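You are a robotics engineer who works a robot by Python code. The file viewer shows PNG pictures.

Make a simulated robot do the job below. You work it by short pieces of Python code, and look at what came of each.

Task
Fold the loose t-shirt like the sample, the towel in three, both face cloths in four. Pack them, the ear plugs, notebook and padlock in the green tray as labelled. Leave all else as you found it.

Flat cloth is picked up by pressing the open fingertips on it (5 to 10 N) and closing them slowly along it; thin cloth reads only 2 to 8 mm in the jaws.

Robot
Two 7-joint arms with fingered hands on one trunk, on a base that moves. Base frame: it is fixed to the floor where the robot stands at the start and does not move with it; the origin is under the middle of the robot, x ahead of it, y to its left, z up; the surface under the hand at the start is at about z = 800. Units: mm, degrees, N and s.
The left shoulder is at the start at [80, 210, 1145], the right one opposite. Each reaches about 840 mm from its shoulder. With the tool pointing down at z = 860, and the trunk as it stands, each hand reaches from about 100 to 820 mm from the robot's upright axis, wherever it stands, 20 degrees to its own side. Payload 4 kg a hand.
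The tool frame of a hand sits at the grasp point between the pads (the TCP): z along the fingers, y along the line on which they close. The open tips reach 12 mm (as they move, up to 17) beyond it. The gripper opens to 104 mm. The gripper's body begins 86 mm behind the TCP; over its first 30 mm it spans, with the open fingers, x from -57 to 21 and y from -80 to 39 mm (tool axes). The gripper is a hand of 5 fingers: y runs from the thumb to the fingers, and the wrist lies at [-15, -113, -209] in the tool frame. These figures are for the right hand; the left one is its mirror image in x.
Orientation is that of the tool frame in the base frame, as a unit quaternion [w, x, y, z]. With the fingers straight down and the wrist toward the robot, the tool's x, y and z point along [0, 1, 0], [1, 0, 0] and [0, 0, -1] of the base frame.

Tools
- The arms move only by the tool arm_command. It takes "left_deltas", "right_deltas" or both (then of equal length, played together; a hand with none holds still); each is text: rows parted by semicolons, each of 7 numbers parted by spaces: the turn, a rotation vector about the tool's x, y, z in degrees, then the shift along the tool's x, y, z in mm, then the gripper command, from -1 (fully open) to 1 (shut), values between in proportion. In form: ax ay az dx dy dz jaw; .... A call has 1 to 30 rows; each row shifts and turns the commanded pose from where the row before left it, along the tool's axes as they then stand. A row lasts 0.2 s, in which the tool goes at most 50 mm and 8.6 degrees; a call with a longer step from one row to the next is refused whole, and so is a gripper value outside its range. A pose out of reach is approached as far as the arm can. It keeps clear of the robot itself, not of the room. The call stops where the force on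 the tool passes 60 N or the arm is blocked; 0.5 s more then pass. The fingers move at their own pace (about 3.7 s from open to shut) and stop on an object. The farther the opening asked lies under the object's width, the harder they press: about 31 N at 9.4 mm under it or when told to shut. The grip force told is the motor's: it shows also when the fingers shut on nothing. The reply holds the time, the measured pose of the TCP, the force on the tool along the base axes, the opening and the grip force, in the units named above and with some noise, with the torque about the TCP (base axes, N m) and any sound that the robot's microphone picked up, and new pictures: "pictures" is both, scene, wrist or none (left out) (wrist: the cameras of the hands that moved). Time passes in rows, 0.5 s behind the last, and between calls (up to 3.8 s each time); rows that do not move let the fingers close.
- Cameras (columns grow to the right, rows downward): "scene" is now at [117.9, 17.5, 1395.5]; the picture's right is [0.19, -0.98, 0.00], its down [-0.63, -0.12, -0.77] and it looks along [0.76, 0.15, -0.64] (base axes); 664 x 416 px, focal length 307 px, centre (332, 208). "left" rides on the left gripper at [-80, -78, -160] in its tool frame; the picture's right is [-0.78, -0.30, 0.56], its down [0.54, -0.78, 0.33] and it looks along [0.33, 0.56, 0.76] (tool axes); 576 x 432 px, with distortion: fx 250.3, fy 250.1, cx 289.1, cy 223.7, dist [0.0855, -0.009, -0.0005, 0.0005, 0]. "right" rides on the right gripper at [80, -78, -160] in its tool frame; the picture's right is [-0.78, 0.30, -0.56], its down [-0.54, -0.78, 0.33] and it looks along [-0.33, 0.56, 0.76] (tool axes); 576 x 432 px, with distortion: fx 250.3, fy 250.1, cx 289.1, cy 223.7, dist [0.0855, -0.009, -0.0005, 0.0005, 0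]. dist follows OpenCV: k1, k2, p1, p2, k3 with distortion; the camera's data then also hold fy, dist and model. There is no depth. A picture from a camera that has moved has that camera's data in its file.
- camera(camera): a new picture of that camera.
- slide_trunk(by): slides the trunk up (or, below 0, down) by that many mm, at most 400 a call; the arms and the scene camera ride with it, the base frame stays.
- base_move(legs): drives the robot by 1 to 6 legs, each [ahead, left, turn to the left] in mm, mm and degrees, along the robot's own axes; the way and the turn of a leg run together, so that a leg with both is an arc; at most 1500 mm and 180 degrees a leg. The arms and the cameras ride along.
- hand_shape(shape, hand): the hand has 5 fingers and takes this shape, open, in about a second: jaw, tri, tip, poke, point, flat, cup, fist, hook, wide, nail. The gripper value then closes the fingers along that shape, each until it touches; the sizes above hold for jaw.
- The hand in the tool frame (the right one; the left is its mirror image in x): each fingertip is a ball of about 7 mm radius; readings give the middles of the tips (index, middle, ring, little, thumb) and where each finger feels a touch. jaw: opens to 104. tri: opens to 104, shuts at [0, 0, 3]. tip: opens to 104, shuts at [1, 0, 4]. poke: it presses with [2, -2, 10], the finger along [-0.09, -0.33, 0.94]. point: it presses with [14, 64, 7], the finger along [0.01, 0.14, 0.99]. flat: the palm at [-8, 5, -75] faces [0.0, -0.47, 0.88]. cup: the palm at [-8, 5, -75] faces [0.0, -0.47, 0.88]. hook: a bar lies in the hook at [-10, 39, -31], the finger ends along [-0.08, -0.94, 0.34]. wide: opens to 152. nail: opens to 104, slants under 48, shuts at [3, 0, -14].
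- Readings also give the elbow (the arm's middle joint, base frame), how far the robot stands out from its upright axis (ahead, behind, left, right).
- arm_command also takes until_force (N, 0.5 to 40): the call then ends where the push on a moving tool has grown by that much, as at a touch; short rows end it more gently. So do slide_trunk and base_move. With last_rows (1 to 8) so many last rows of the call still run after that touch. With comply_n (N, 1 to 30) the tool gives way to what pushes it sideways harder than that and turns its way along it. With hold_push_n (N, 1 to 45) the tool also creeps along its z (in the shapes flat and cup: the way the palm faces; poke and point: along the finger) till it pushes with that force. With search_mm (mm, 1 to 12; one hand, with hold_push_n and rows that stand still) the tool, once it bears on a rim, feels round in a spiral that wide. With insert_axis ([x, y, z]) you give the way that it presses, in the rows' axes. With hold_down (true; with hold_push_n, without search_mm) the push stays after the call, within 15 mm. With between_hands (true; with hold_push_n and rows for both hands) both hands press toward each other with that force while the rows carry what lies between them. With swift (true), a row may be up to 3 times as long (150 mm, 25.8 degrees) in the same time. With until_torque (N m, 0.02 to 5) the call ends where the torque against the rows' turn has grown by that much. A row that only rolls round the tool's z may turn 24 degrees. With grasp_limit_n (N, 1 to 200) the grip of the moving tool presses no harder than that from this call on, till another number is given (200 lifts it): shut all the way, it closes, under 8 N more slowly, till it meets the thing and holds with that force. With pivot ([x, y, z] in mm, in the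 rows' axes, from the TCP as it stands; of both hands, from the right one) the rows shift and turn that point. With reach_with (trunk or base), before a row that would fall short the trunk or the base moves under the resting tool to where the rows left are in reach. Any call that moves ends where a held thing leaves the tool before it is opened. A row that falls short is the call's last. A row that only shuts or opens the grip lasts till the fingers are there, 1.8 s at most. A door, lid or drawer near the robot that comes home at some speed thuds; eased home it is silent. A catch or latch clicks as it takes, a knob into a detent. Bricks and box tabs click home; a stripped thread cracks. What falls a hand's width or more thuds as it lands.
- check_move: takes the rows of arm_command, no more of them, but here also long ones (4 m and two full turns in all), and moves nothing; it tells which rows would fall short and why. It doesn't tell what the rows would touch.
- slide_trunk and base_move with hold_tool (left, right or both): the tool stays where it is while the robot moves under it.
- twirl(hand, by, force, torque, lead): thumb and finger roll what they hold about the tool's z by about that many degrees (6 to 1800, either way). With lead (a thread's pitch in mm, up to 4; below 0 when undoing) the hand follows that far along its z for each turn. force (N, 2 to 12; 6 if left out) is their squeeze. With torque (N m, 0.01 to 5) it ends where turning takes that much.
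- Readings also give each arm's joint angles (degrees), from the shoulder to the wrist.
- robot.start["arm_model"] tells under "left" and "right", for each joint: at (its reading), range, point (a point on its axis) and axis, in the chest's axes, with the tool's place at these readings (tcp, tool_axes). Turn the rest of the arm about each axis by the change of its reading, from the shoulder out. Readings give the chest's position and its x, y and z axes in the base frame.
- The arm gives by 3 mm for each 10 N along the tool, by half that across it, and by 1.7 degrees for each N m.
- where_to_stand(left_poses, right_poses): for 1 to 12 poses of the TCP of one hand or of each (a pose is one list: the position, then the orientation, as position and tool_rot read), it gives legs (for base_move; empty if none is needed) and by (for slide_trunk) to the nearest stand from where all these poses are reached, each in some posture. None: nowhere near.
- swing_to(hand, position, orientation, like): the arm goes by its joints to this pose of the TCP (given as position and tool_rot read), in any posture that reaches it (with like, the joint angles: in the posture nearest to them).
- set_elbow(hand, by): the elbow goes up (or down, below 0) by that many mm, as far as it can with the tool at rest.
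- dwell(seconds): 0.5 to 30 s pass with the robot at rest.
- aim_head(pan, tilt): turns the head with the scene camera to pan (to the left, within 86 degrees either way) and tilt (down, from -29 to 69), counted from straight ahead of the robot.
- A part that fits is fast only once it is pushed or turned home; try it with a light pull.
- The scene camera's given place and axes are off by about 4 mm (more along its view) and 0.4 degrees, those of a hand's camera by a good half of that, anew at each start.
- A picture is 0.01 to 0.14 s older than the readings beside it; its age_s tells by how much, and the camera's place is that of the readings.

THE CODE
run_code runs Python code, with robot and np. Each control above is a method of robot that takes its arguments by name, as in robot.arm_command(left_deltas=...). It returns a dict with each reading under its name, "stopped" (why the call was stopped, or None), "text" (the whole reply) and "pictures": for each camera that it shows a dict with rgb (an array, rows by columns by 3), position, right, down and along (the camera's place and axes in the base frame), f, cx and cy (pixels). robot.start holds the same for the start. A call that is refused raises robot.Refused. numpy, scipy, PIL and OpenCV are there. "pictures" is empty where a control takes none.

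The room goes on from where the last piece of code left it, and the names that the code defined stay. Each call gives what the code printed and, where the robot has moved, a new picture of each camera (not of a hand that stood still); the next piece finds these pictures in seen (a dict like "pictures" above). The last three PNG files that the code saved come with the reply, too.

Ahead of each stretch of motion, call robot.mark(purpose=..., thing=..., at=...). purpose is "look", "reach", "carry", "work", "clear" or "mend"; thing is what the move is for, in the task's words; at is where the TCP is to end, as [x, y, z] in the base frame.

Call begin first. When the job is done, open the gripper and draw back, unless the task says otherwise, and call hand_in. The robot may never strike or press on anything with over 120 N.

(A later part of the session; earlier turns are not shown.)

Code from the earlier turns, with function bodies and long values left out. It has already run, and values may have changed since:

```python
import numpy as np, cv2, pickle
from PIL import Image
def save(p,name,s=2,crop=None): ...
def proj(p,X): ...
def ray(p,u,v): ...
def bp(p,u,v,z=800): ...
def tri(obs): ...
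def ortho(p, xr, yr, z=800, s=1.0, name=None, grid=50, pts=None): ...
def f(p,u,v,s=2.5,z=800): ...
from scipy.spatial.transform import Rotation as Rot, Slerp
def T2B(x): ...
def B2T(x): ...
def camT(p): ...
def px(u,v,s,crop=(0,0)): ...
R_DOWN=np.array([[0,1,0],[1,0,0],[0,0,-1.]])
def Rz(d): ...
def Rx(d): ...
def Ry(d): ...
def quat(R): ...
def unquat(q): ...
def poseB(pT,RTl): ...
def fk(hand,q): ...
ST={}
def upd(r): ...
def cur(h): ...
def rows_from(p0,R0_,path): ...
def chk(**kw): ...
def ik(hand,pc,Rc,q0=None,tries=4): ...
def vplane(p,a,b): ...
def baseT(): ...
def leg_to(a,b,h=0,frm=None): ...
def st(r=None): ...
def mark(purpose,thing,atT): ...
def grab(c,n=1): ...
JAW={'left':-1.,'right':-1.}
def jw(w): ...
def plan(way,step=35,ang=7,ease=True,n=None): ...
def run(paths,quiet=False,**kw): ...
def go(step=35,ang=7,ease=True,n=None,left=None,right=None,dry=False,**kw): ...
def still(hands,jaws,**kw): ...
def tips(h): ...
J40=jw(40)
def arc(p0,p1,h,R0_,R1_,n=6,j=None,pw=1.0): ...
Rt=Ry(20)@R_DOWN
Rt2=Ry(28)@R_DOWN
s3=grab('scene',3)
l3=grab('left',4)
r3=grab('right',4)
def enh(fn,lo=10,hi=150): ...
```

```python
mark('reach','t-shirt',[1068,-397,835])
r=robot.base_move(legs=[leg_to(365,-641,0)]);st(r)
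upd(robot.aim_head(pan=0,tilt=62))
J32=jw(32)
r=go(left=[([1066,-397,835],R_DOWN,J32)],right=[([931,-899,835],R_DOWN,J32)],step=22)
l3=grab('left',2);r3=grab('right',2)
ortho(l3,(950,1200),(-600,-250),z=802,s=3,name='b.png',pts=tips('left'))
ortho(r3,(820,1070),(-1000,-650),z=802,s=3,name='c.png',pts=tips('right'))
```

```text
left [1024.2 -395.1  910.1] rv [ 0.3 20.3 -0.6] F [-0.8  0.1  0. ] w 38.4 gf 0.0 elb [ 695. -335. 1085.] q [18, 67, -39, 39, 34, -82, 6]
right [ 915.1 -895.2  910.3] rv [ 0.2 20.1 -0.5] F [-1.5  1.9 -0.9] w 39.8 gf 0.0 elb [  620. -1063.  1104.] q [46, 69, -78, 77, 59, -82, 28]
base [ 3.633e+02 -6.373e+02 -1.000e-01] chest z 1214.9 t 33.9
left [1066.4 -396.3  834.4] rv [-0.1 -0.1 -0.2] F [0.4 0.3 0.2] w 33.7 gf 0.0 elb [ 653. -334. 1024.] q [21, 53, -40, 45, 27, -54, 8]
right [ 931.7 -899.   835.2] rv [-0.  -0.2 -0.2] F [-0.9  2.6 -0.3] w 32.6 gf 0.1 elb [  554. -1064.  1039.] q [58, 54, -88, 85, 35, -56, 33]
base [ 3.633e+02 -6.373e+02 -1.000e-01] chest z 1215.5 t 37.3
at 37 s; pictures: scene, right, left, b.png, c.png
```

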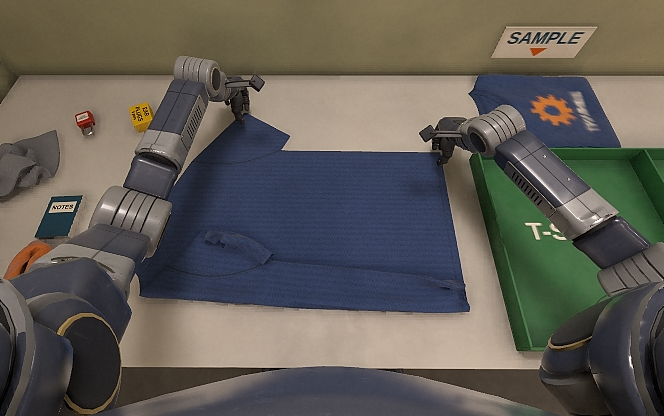

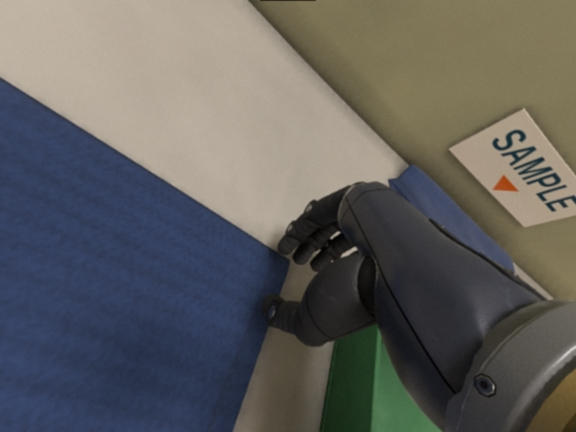

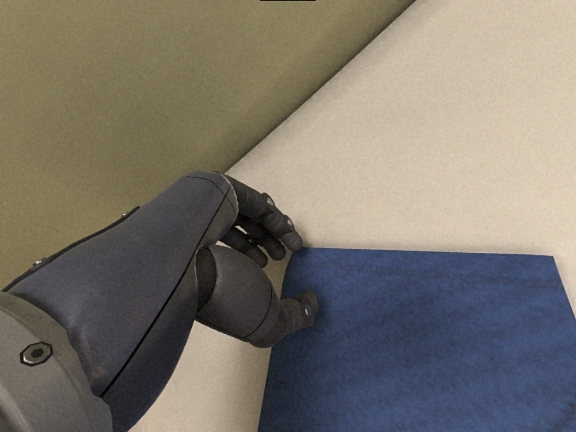

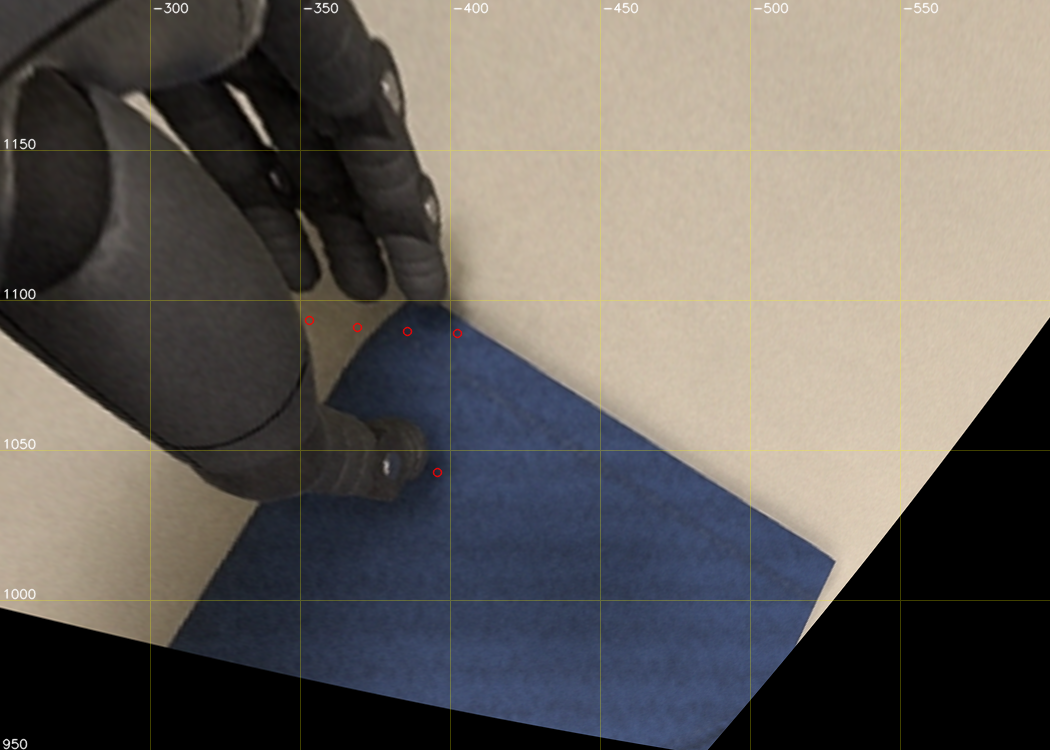

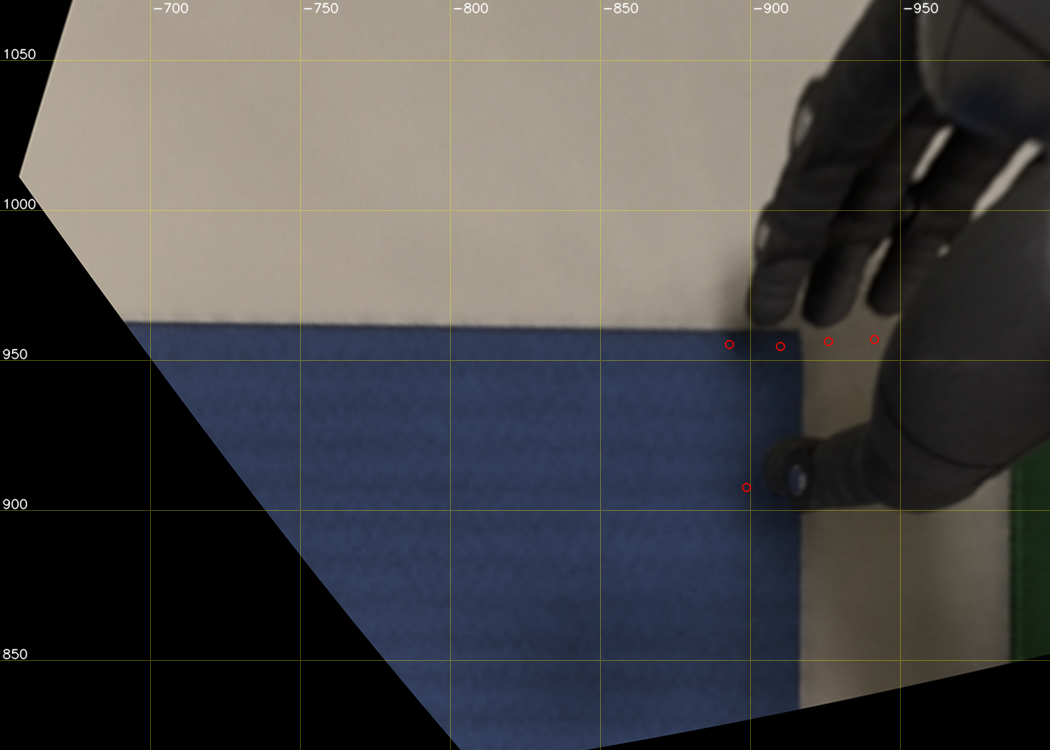

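```python
def pinch(hands,w0,shift=0.,push=7,pre=4,post=2,**kw):
    """press, then close; shift: tool-y travel while closing (dict or number)"""
    n=int(np.ceil(w0/5.5));a={}
    for h in hands:
        sh=shift[h] if isinstance(shift,dict) else shift
        rows=['0 0 0 0 0 0 %.3f'%jw(w0)]*pre+['0 0 0 0 %.2f 0 %.3f'%(sh/n,j) for j in np.linspace(jw(w0),1,n+1)[1:]]+['0 0 0 0 0 0 1']*post
        a[h+'_deltas']='; '.join(rows);JAW[h]=1.
    r=robot.arm_command(**a,hold_push_n=push,**kw);st(r);return r
mark('reach','t-shirt',[1068,-397,812])
r=go(left=[([1068,-397,816],R_DOWN)],right=[([932,-897,816],R_DOWN)],step=10,quiet=True)
r=pinch(['left','right'],32,shift=-13)
mark('work','t-shirt',[1048,-397,845])
r=go(left=[([1052,-397,848],R_DOWN)],right=[([916,-897,832],R_DOWN)],step=14)
```

```text
left [1055.9 -397.8  812.1] rv [-0.3 -0.6  0.2] F [ 0.9 -1.   7.7] w 2.4 gf 30.8 elb [ 641. -337. 1011.] q [21, 50, -40, 46, 25, -51, 9]
right [ 919.6 -896.8  811.3] rv [ 0.2 -0.6 -0. ] F [0.8 2.5 8.3] w 7.1 gf 31.6 elb [  540. -1057.  1023.] q [60, 50, -90, 85, 31, -54, 33]
base [ 3.633e+02 -6.373e+02 -1.000e-01] chest z 1215.5 t 41.2
STOPPED stopped in row 2 (left hand): the held thing left the tool; the commanded pose is now the measured one
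left [1052.5 -396.1  821.5] rv [0.3 0.2 0.2] F [ 1.1 -0.8 -1.6] w 0.0 gf 30.8 elb [ 640. -334. 1011.] q [22, 50, -41, 49, 24, -54, 10]
right [ 916.4 -896.5  814. ] rv [ 0.1  0.1 -0. ] F [ 1.3  2.9 -3.4] w 4.6 gf 31.1 elb [  539. -1059.  1024.] q [60, 50, -90, 86, 31, -55, 33]
base [ 3.633e+02 -6.373e+02 -1.000e-01] chest z 1215.3 t 42.1
at 42 s; pictures: scene, right, left
```

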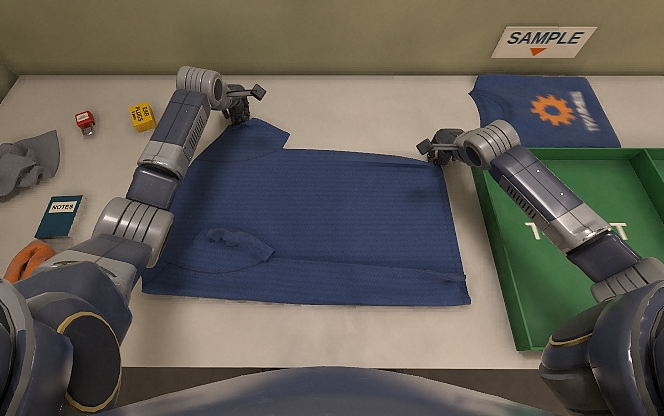

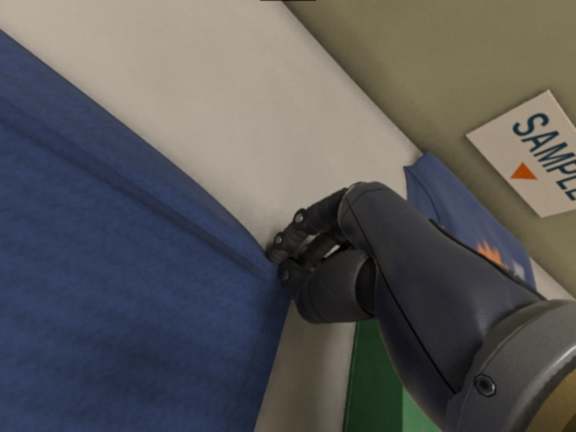

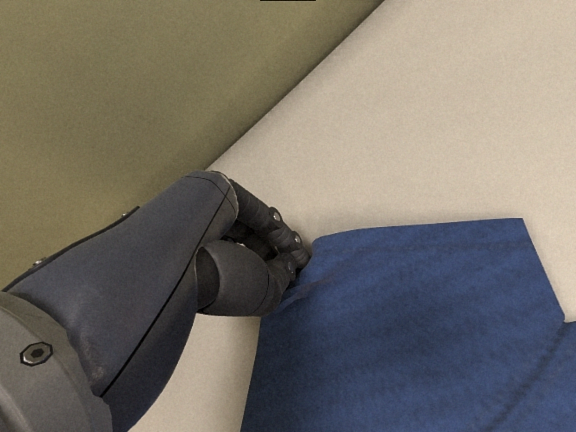

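```python
l3=grab('left',4);r3=grab('right',4);s3=grab('scene',3)
save(l3,'a.png',5,crop=(190,170,420,360));enh('a.png',0,170);save(r3,'b.png',5,crop=(150,170,380,360));enh('b.png',0,170)
ortho(s3,(480,1200),(-1050,-100),s=1.4,name='o1.png',grid=50)
print(ST['left_fingertips'],ST['right_fingertips'],[k for k in ST])
```

```text
[[-7.2, 6.8, 3.8], [10.4, 4.3, 1.9], [27.2, 0.2, 0.9], [43.1, 4.2, -12.7], [0.9, 8.0, -3.6]] [[11.0, 8.3, 2.5], [-11.7, 8.0, 3.0], [-27.8, 5.0, 0.0], [-42.5, 6.7, -11.7], [0.3, 3.7, -1.5]] ['stopped', 'clock', 'left_position', 'left_tool_rot', 'left_ft_force', 'left_torque', 'left_grip_width', 'left_grip_force', 'left_shape', 'left_fingertips', 'left_joint angles', 'left_elbow', 'right_position', 'right_tool_rot', 'right_ft_force', 'right_torque', 'right_grip_width', 'right_grip_force', 'right_shape', 'right_fingertips', 'right_joint angles', 'right_elbow', 'trunk travel left (down, up)', 'robot x, y, heading', 'stands out', 'chest position', 'chest axes', 'head pan, tilt', 'arm_model', 'left_mean force', 'right_mean force', "left joints allow a turn about the tool's z of", "right joints allow a turn about the tool's z of", 'stopped in row 2 (left hand)']
at 43 s; pictures: a.png, b.png, o1.png
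```

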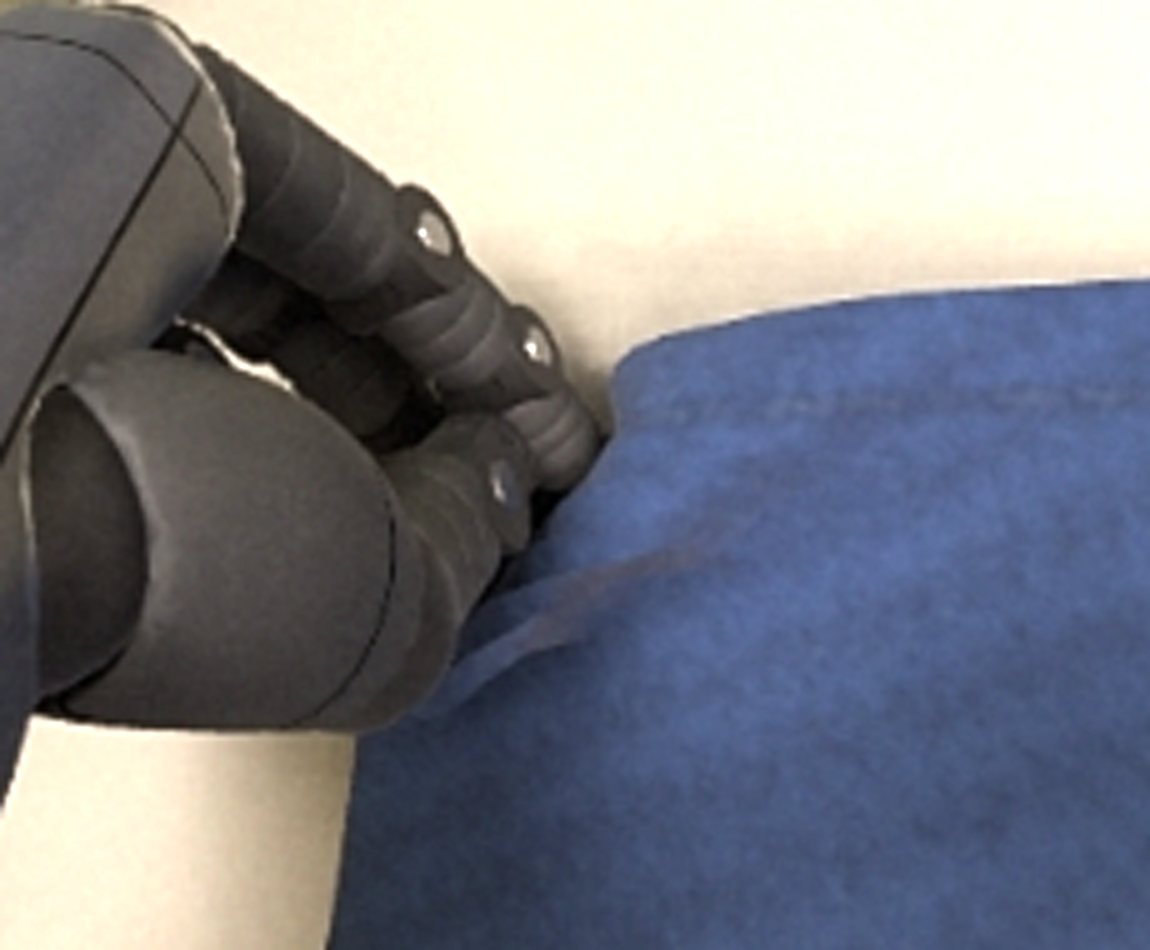

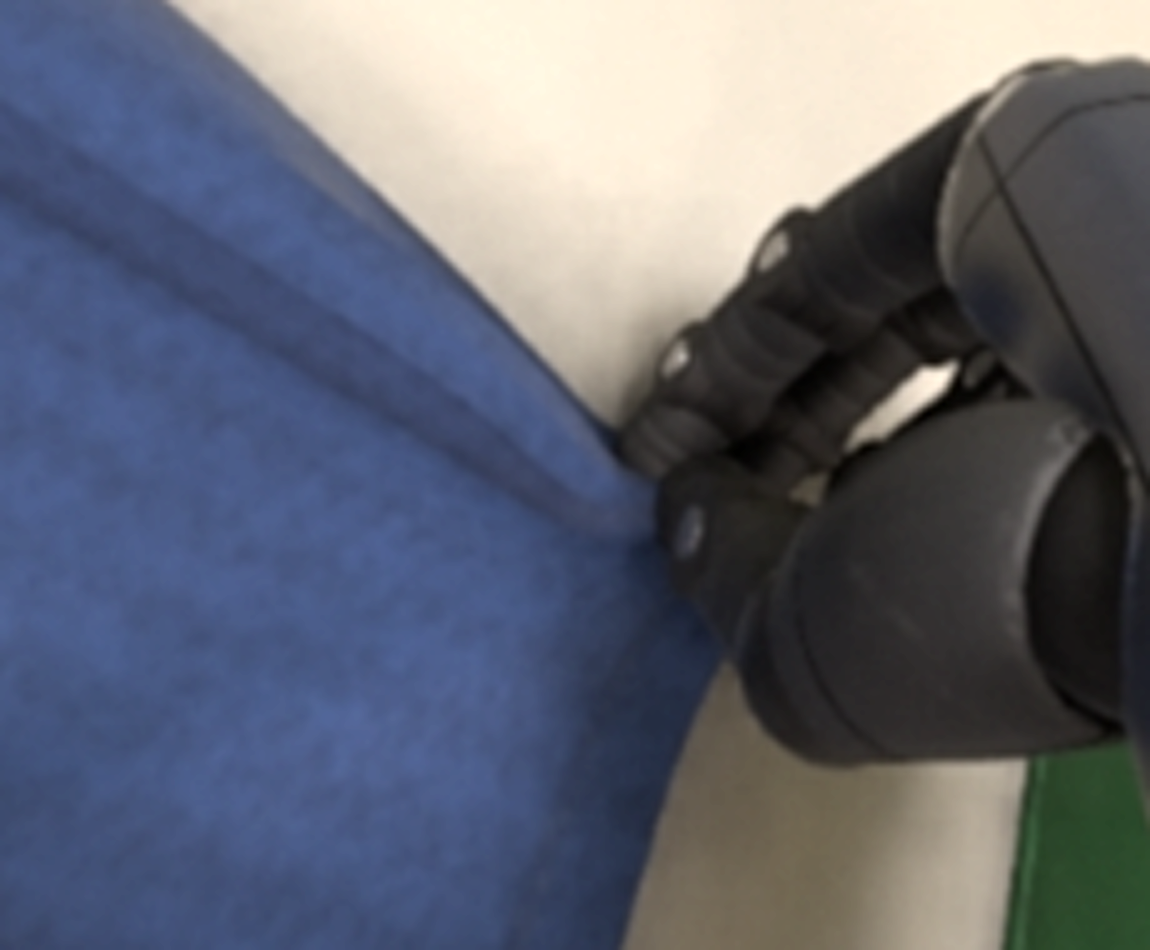

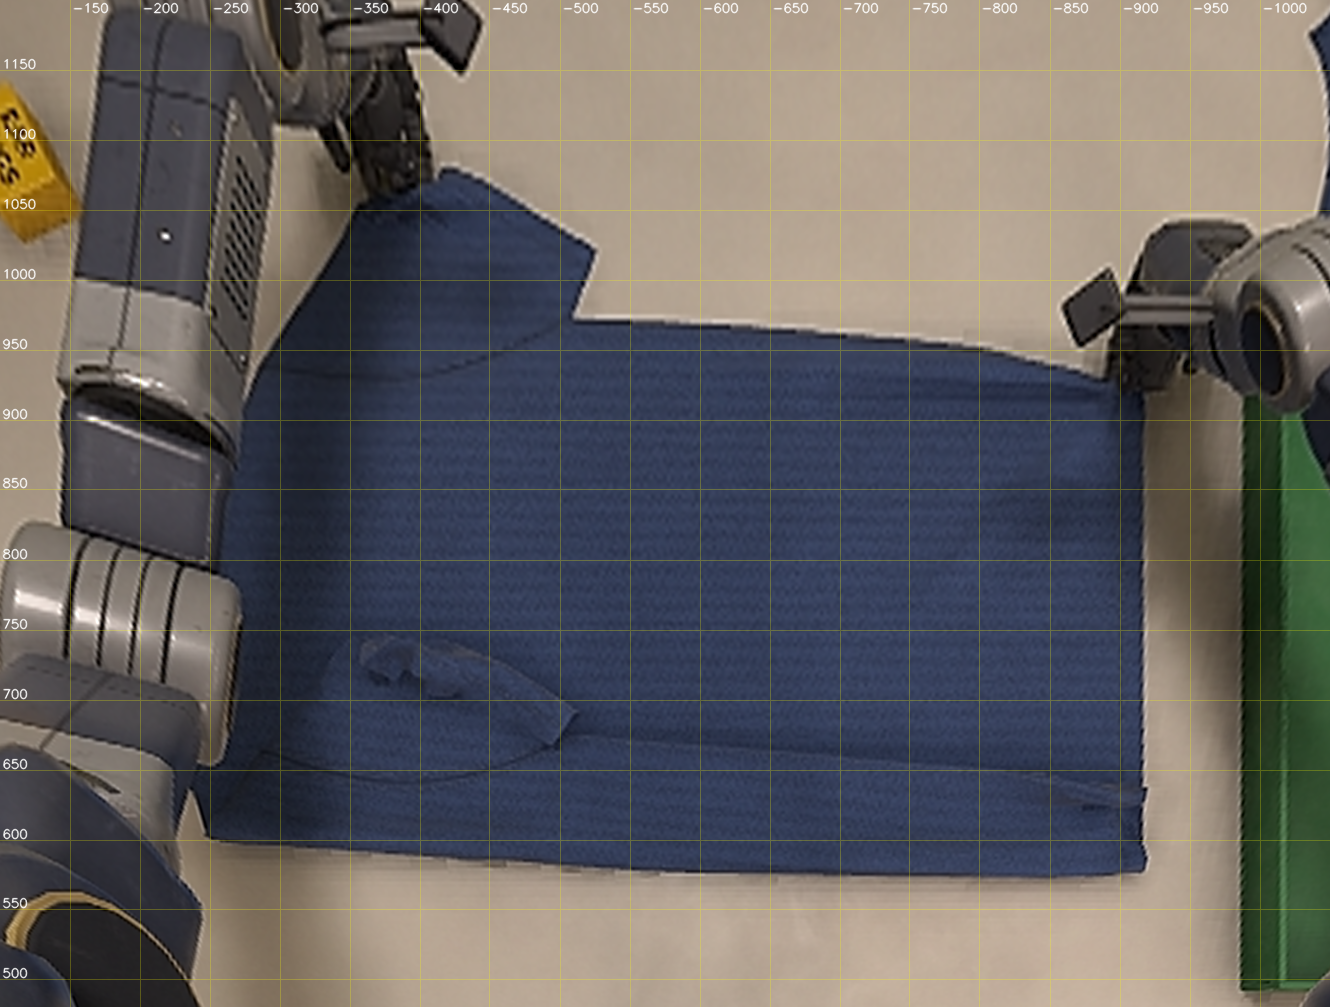

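```python
mark('mend','t-shirt',[1040,-428,812])
J42=jw(42)
r=go(left=[([1050,-402,836],R_DOWN,jw(18)),([1042,-424,836],R_DOWN,J42),([1040,-428,820],R_DOWN,J42)],n=8,quiet=True)
print(ST['left_grip_width'])
r=pinch(['left'],42,shift=-8,pre=5,grasp_limit_n=16)
print(ST['left_fingertips'])
mark('work','t-shirt',[1025,-428,845])
r=go(left=[([1026,-428,848],R_DOWN)],right=[([914,-897,832],R_DOWN)],step=12)
print(ST['left_fingertips'],ST['right_fingertips'])
```

```text
41.4
left [1034.6 -428.8  812.5] rv [-0.1 -0.8  0.1] F [3.7 1.1 8. ] w 8.3 gf 15.7 elb [ 625. -344.  993.] q [21, 45, -41, 55, 19, -55, 14]
right [ 916.2 -896.8  814.5] rv [ 0.1  0.1 -0. ] F [ 0.7  2.5 -1.9] w 2.8 gf 30.2 elb [  539. -1059.  1024.] q [60, 50, -90, 86, 32, -55, 33]
base [ 3.633e+02 -6.373e+02 -1.000e-01] chest z 1215.5 t 48.3
[[-6.1, 11.2, 2.8], [11.6, 7.9, 2.3], [27.5, 7.5, -0.8], [43.1, 8.9, -12.0], [-1.0, -2.0, -0.1]]
left [1024.2 -427.4  842.4] rv [0.1 0.9 0.1] F [ 0.5  0.  -1.8] w 4.3 gf 15.9 elb [ 625. -339.  996.] q [22, 46, -41, 61, 20, -63, 14]
right [ 914.3 -896.9  831.8] rv [ 0.1  0.2 -0. ] F [ 0.7  1.5 -2.3] w 2.5 gf 31.2 elb [  539. -1063.  1029.] q [61, 52, -88, 88, 33, -58, 33]
base [ 3.633e+02 -6.373e+02 -1.000e-01] chest z 1215.5 t 50.0
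[[-6.6, 11.2, 3.9], [11.0, 6.6, 2.5], [27.2, 5.2, -0.7], [42.7, 7.0, -12.0], [-0.9, -2.0, 0.3]] [[5.2, 10.7, 4.4], [-11.9, 9.8, 4.9], [-26.9, 4.3, 0.5], [-41.6, 4.4, -12.5], [-3.1, 5.2, -2.1]]
at 50 s; pictures: scene, right, left
```

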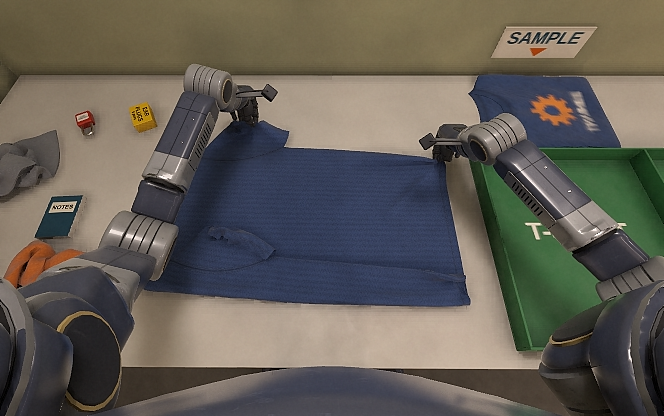

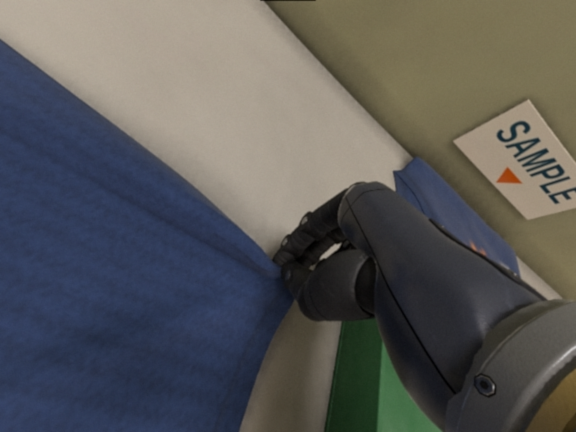

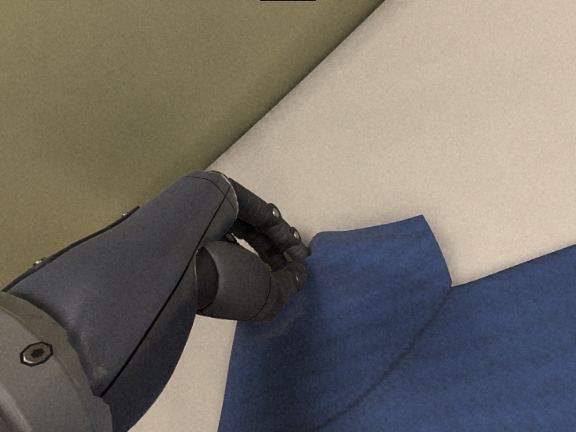

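```python
s3=grab('scene',3)
ortho(s3,(440,1150),(-1050,-100),z=803,s=1.4,name='o1.png',grid=50)
```

```text
at 50 s; pictures: o1.png
```

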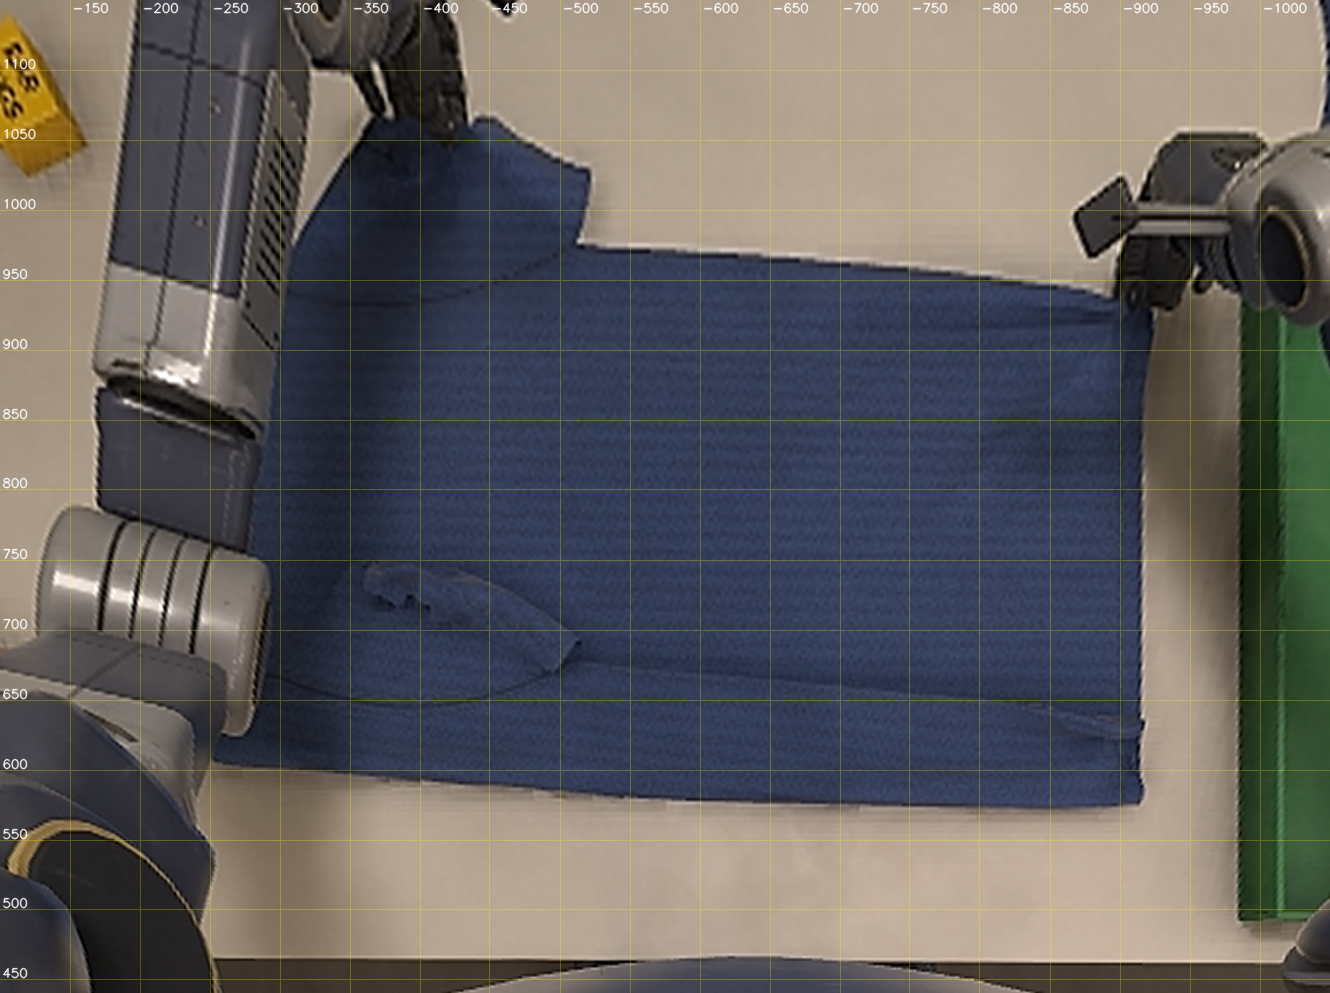

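```python
Rt=Ry(-22)@R_DOWN
mark('work','t-shirt',[742,-420,836])
r=go(left=arc(cur('left')[0],[744,-421,838],112,R_DOWN,Rt,8),right=arc(cur('right')[0],[798,-894,830],45,R_DOWN,Rt,8),step=24,grasp_limit_n=16)
s3=grab('scene',3)
ortho(s3,(500,1050),(-1050,-100),z=803,s=1.4,name='o1.png',grid=50)
```

```text
left [ 743.1 -420.6  837.3] rv [  0.2 -22.   -0.2] F [ 1.2 -0.1 -0.3] w 4.2 gf 15.9 elb [ 272. -493.  975.] q [21, -33, -5, 122, 24, -34, -32]
right [ 797.4 -894.   829.5] rv [  0.2 -22.2   0.2] F [-1.   1.4 -1.8] w 0.8 gf 15.7 elb [  360. -1068.  1026.] q [107, 48, -133, 113, -17, -33, 62]
base [ 3.634e+02 -6.373e+02 -1.000e-01] chest z 1214.9 t 54.9
at 55 s; pictures: scene, right, left, o1.png
```

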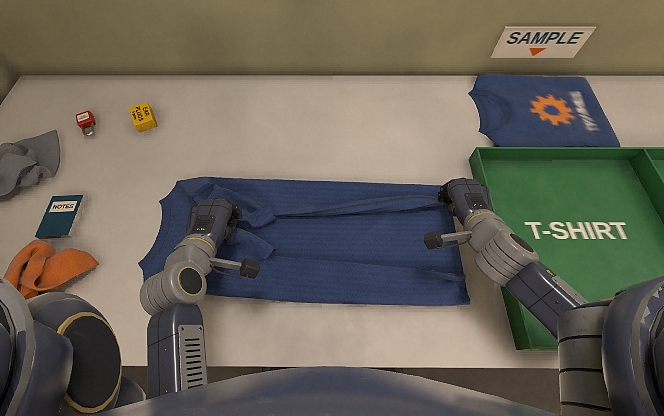

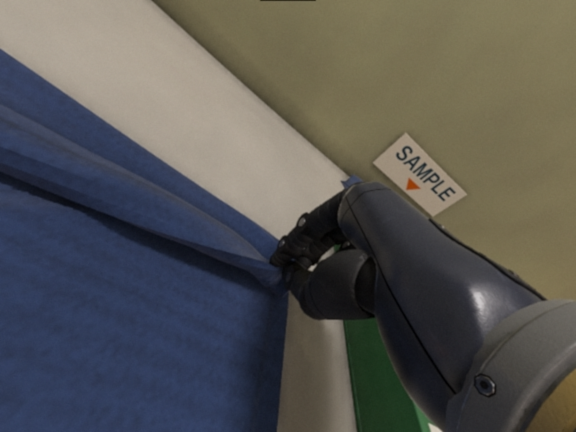

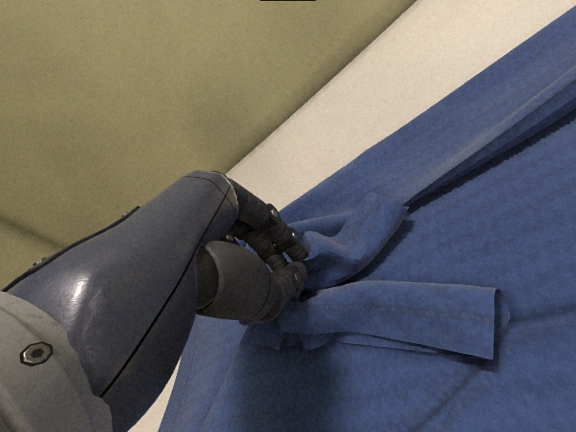

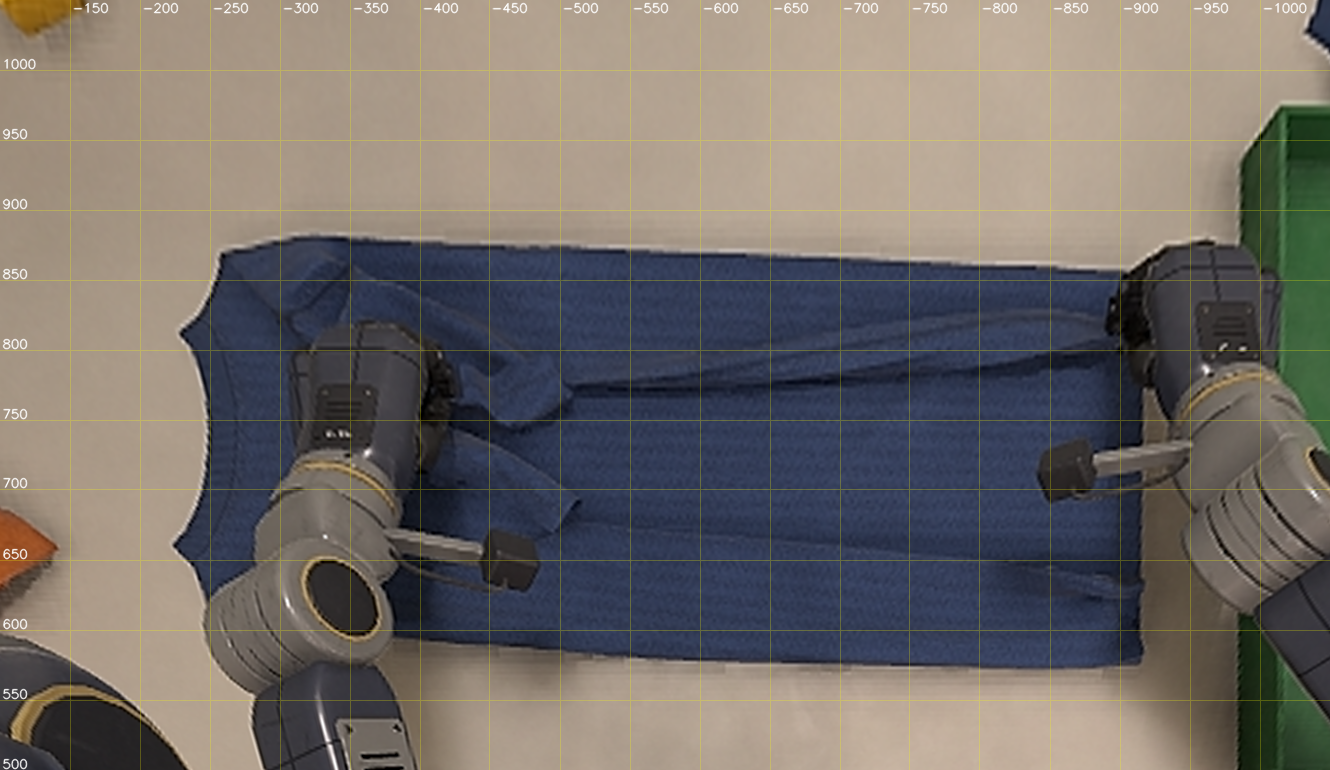

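```python
mark('work','t-shirt',[738,-421,832])
r=go(left=[([738,-421,833],Rt)],right=[([795,-894,826],Rt)],step=8,quiet=True)
mark('clear','t-shirt',[690,-420,915])
r=go(left=[([737,-421,839],Rt,jw(30))],right=[([793,-894,832],Rt,jw(30))],n=5,ease=False,quiet=True)
r=go(left=[([715,-421,865],Rt,J42),([680,-450,930],R_DOWN,J42)],right=[([770,-894,858],Rt,J42),([700,-894,915],R_DOWN,J42)],step=22)
s3=grab('scene',3)
ortho(s3,(500,1050),(-1050,-100),z=803,s=1.4,name='o1.png',grid=50)
```

```text
left [ 680.4 -449.7  930.5] rv [-0.  -0.3  0.2] F [ 1.2  0.7 -2. ] w 41.6 gf 0.1 elb [ 349. -456.  931.] q [21, -15, -21, 144, -4, -93, -4]
right [ 700.4 -893.3  914.9] rv [ 0.   0.2 -0. ] F [ 0.5  3.4 -1.1] w 41.6 gf 0.0 elb [  443. -1149.  1233.] q [87, 91, -123, 137, 26, -52, 76]
base [ 3.633e+02 -6.373e+02 -1.000e-01] chest z 1215.4 t 58.8
at 59 s; pictures: scene, right, left, o1.png
```

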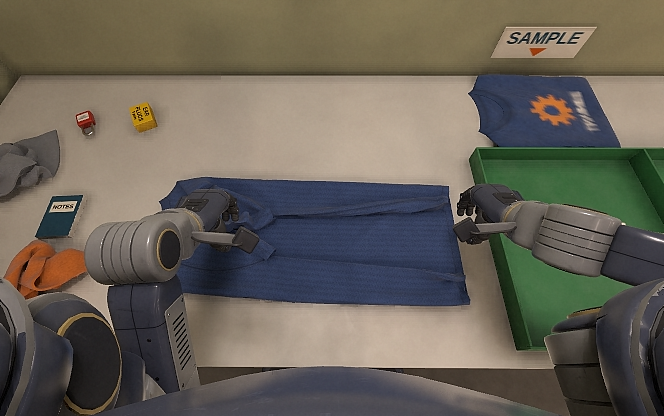

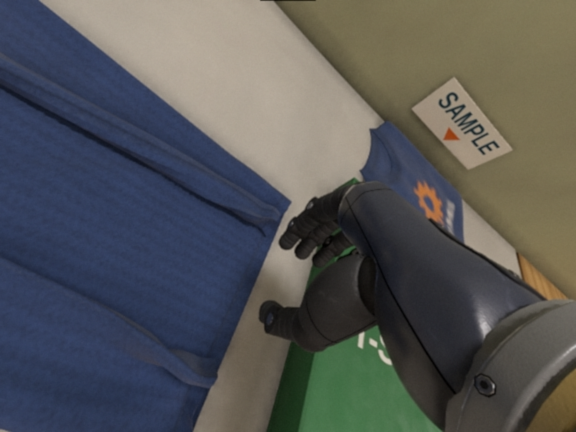

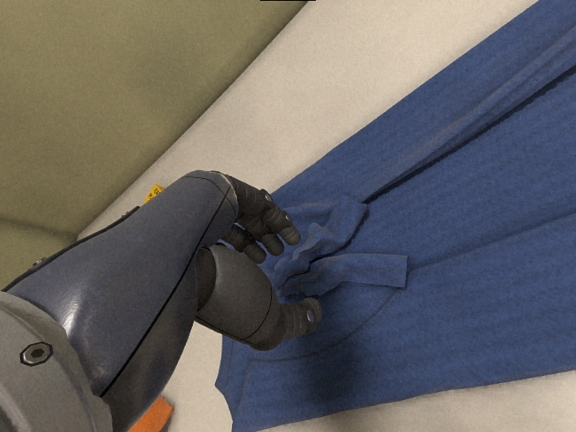

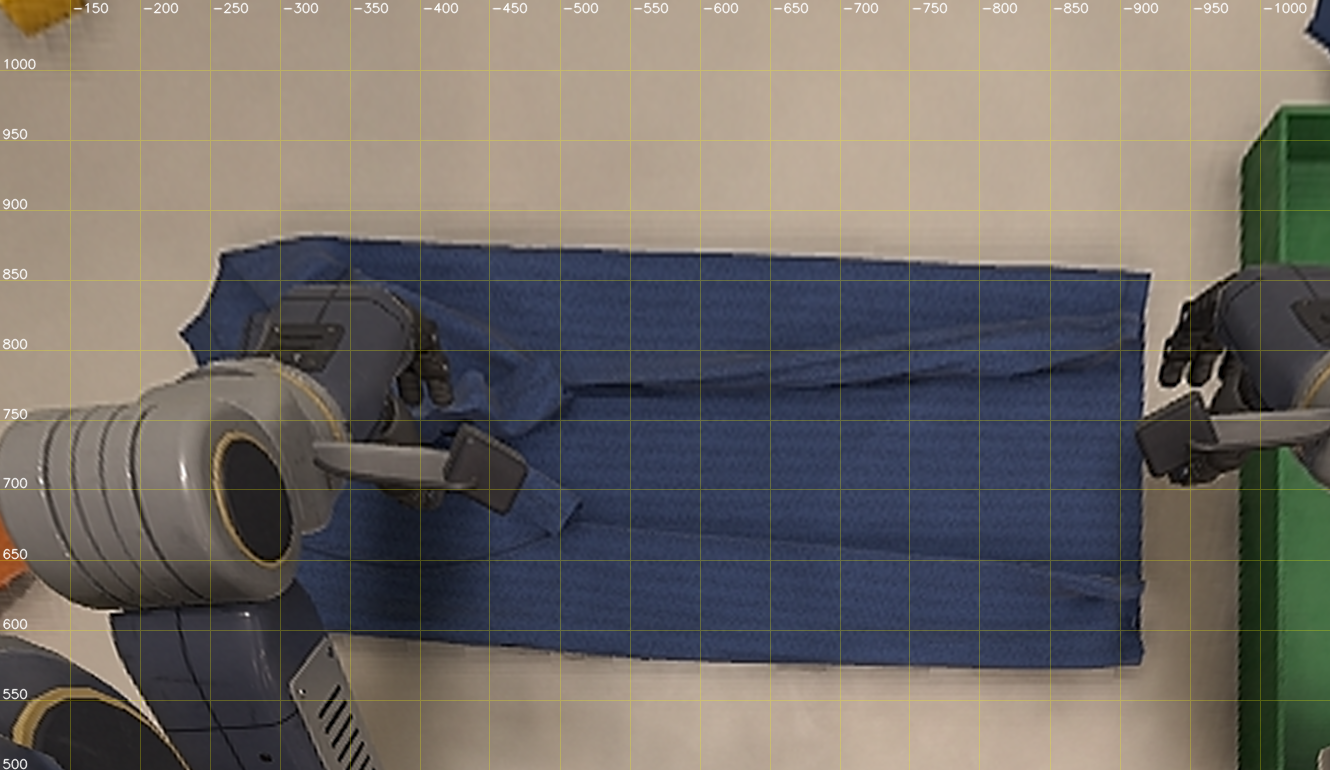

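```python
def iks(hand,pT,R,base,cz,q0=None):
    Rb=Rz(-base[2]);pc=Rb@(np.array(pT,float)-[base[0],base[1],cz])
    q,e=ik(hand,pc,Rb@R,q0);el=Rz(base[2])@fk(hand,q)[2][3]+[base[0],base[1],cz]
    return '%s q%s e%.0f elb%s'%(hand[0],q.round().astype(int).tolist(),e,el.round().astype(int).tolist())
for a0,cz in((220,1260),(250,1280)):
  print(a0,cz)
  for (b0,b,z,lean) in((-720,-905,812,0),(-720,-810,1020,0),(-200,-275,835,25),(-200,-275,835,45)):
    R=Rx(-lean)@R_DOWN
    print(' ',b0,b,z,lean,iks('left',[830,b,z],R,(a0,b0,0),cz),iks('right',[600,b,z],R,(a0,b0,0),cz))
print((Rx(-45)@R_DOWN)[:,2])
l3=grab('left',4);r3=grab('right',4)
save(l3,'a.png',5,crop=(200,150,450,380));enh('a.png',10,170)
ortho(r3,(540,900),(-980,-650),z=804,s=3,name='c.png');enh('c.png')
```

```text
220 1260
  -720 -905 812 0 l q[-43, 66, 30, 2, -65, -43, 62] e13 elb[487, -698, 1122] r q[72, 56, -133, 111, 1, -58, 79] e0 elb[362, -1180, 1105]
  -720 -810 1020 0 l q[-7, 77, -74, 57, 38, -78, 63] e0 elb[589, -526, 1189] r q[36, 89, -99, 130, 47, -88, 97] e0 elb[530, -1121, 1257]
  -200 -275 835 25 l q[0, 42, -50, 54, 21, -42, 52] e0 elb[489, 23, 1029] r q[28, 18, -92, 98, -26, -99, 51] e0 elb[372, -473, 976]
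  -200 -275 835 45 l q[7, 37, -51, 51, 52, -26, 30] e0 elb[467, 45, 1014] r q[-11, 68, -125, 82, 44, -105, 96] e0 elb[578, -370, 1160]
250 1280
  -720 -905 812 0 l q[-44, 63, 1, 2, -38, -43, 67] e3 elb[513, -692, 1128] r q[73, 57, -142, 112, -7, -58, 89] e0 elb[393, -1184, 1131]
  -720 -810 1020 0 l q[-5, 73, -74, 65, 34, -81, 67] e0 elb[613, -516, 1187] r q[33, 87, -105, 134, 41, -90, 104] e0 elb[567, -1112, 1268]
  -200 -275 835 25 l q[-5, 33, -36, 59, 12, -43, 47] e0 elb[476, 8, 1019] r q[47, 10, -109, 98, -34, -95, 50] e0 elb[354, -466, 986]
  -200 -275 835 45 l q[9, 31, -50, 56, 47, -25, 31] e0 elb[468, 47, 1017] r q[-3, 15, -71, 82, -37, -109, 49] e0 elb[402, -426, 989]
[ 0.         -0.70710678 -0.70710678]
at 59 s; pictures: a.png, c.png
```

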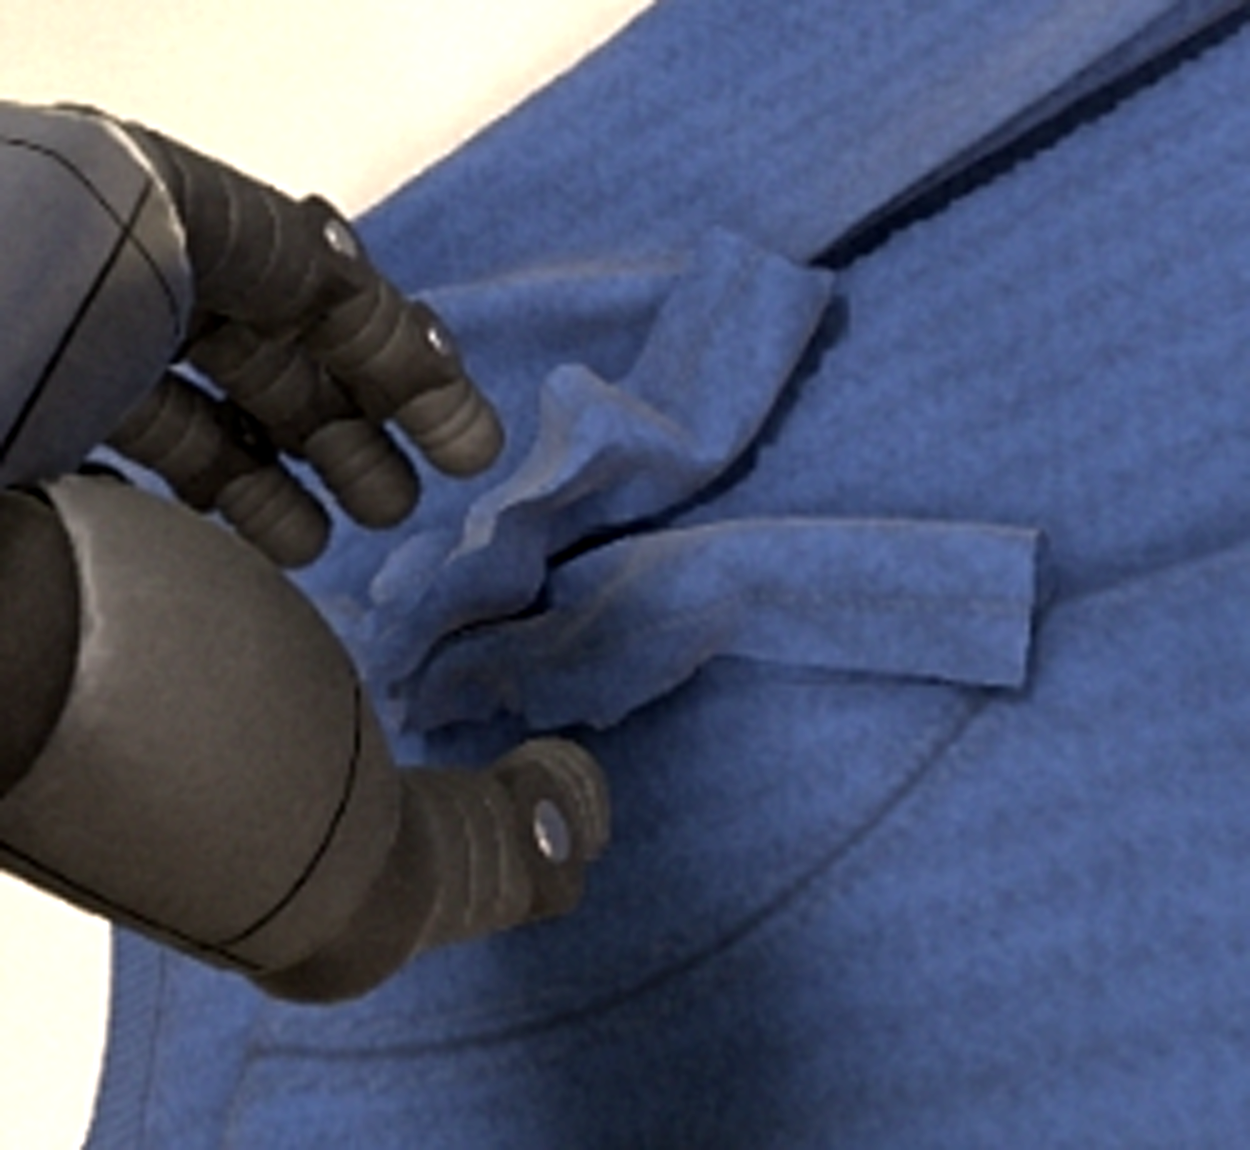

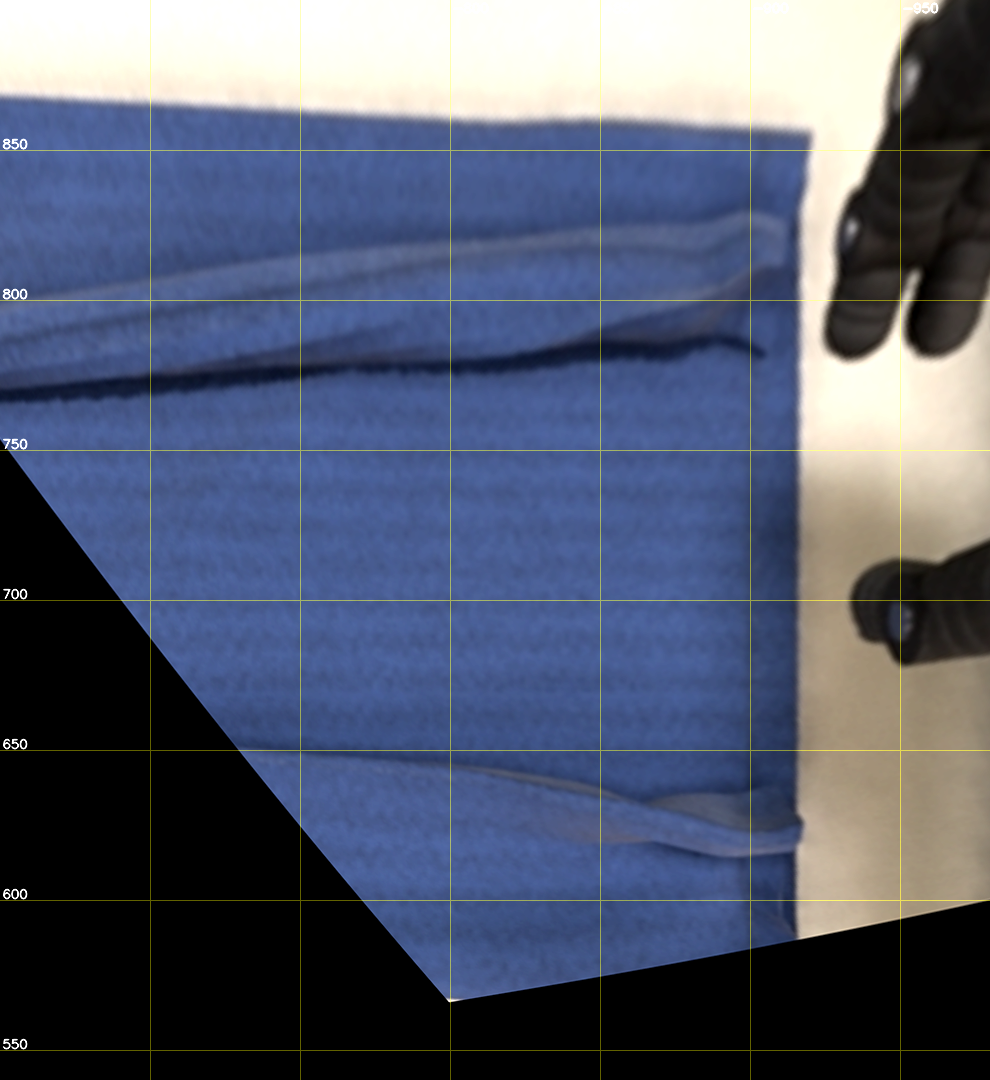

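```python
mark('reach','t-shirt',[828,-903,840])
upd(robot.slide_trunk(by=45))
r=robot.base_move(legs=[leg_to(262,-762,0)]);st(r)
r=go(left=[([740,-680,950],R_DOWN),([825,-860,890],R_DOWN),([827,-903,840],R_DOWN)],right=[([600,-970,930],R_DOWN),([599,-915,880],R_DOWN),([599,-900,840],R_DOWN)],step=35)
```

```text
left [ 580.2 -574.8  975.4] rv [-0.1 -0.1  0.1] F [ 1.  -0.2 -0.5] w 41.6 gf 0.0 elb [ 252. -580.  974.] q [21, -14, -21, 144, -4, -94, -4]
right [  600.3 -1019.3   959.8] rv [-0.1  0.2  0.1] F [-1.1  1.1 -1.4] w 41.6 gf 0.0 elb [  345. -1274.  1282.] q [86, 92, -123, 137, 26, -51, 77]
base [ 258.6 -762.5    0. ] chest z 1259.5 t 62.0
left [ 827.8 -903.1  840. ] rv [-0.1 -0.1  0.1] F [ 0.8  0.8 -0.6] w 41.6 gf 0.0 elb [ 531. -647. 1045.] q [-29, 48, -33, 44, -7, -66, 59]
right [ 598.6 -899.3  839.8] rv [-0.1  0.2  0.1] F [ 0.1  2.2 -1.3] w 41.6 gf 0.0 elb [  452. -1207.  1105.] q [62, 56, -137, 121, -3, -74, 92]
base [ 258.6 -762.4    0. ] chest z 1259.1 t 65.4
at 65 s; pictures: scene, right, left
```

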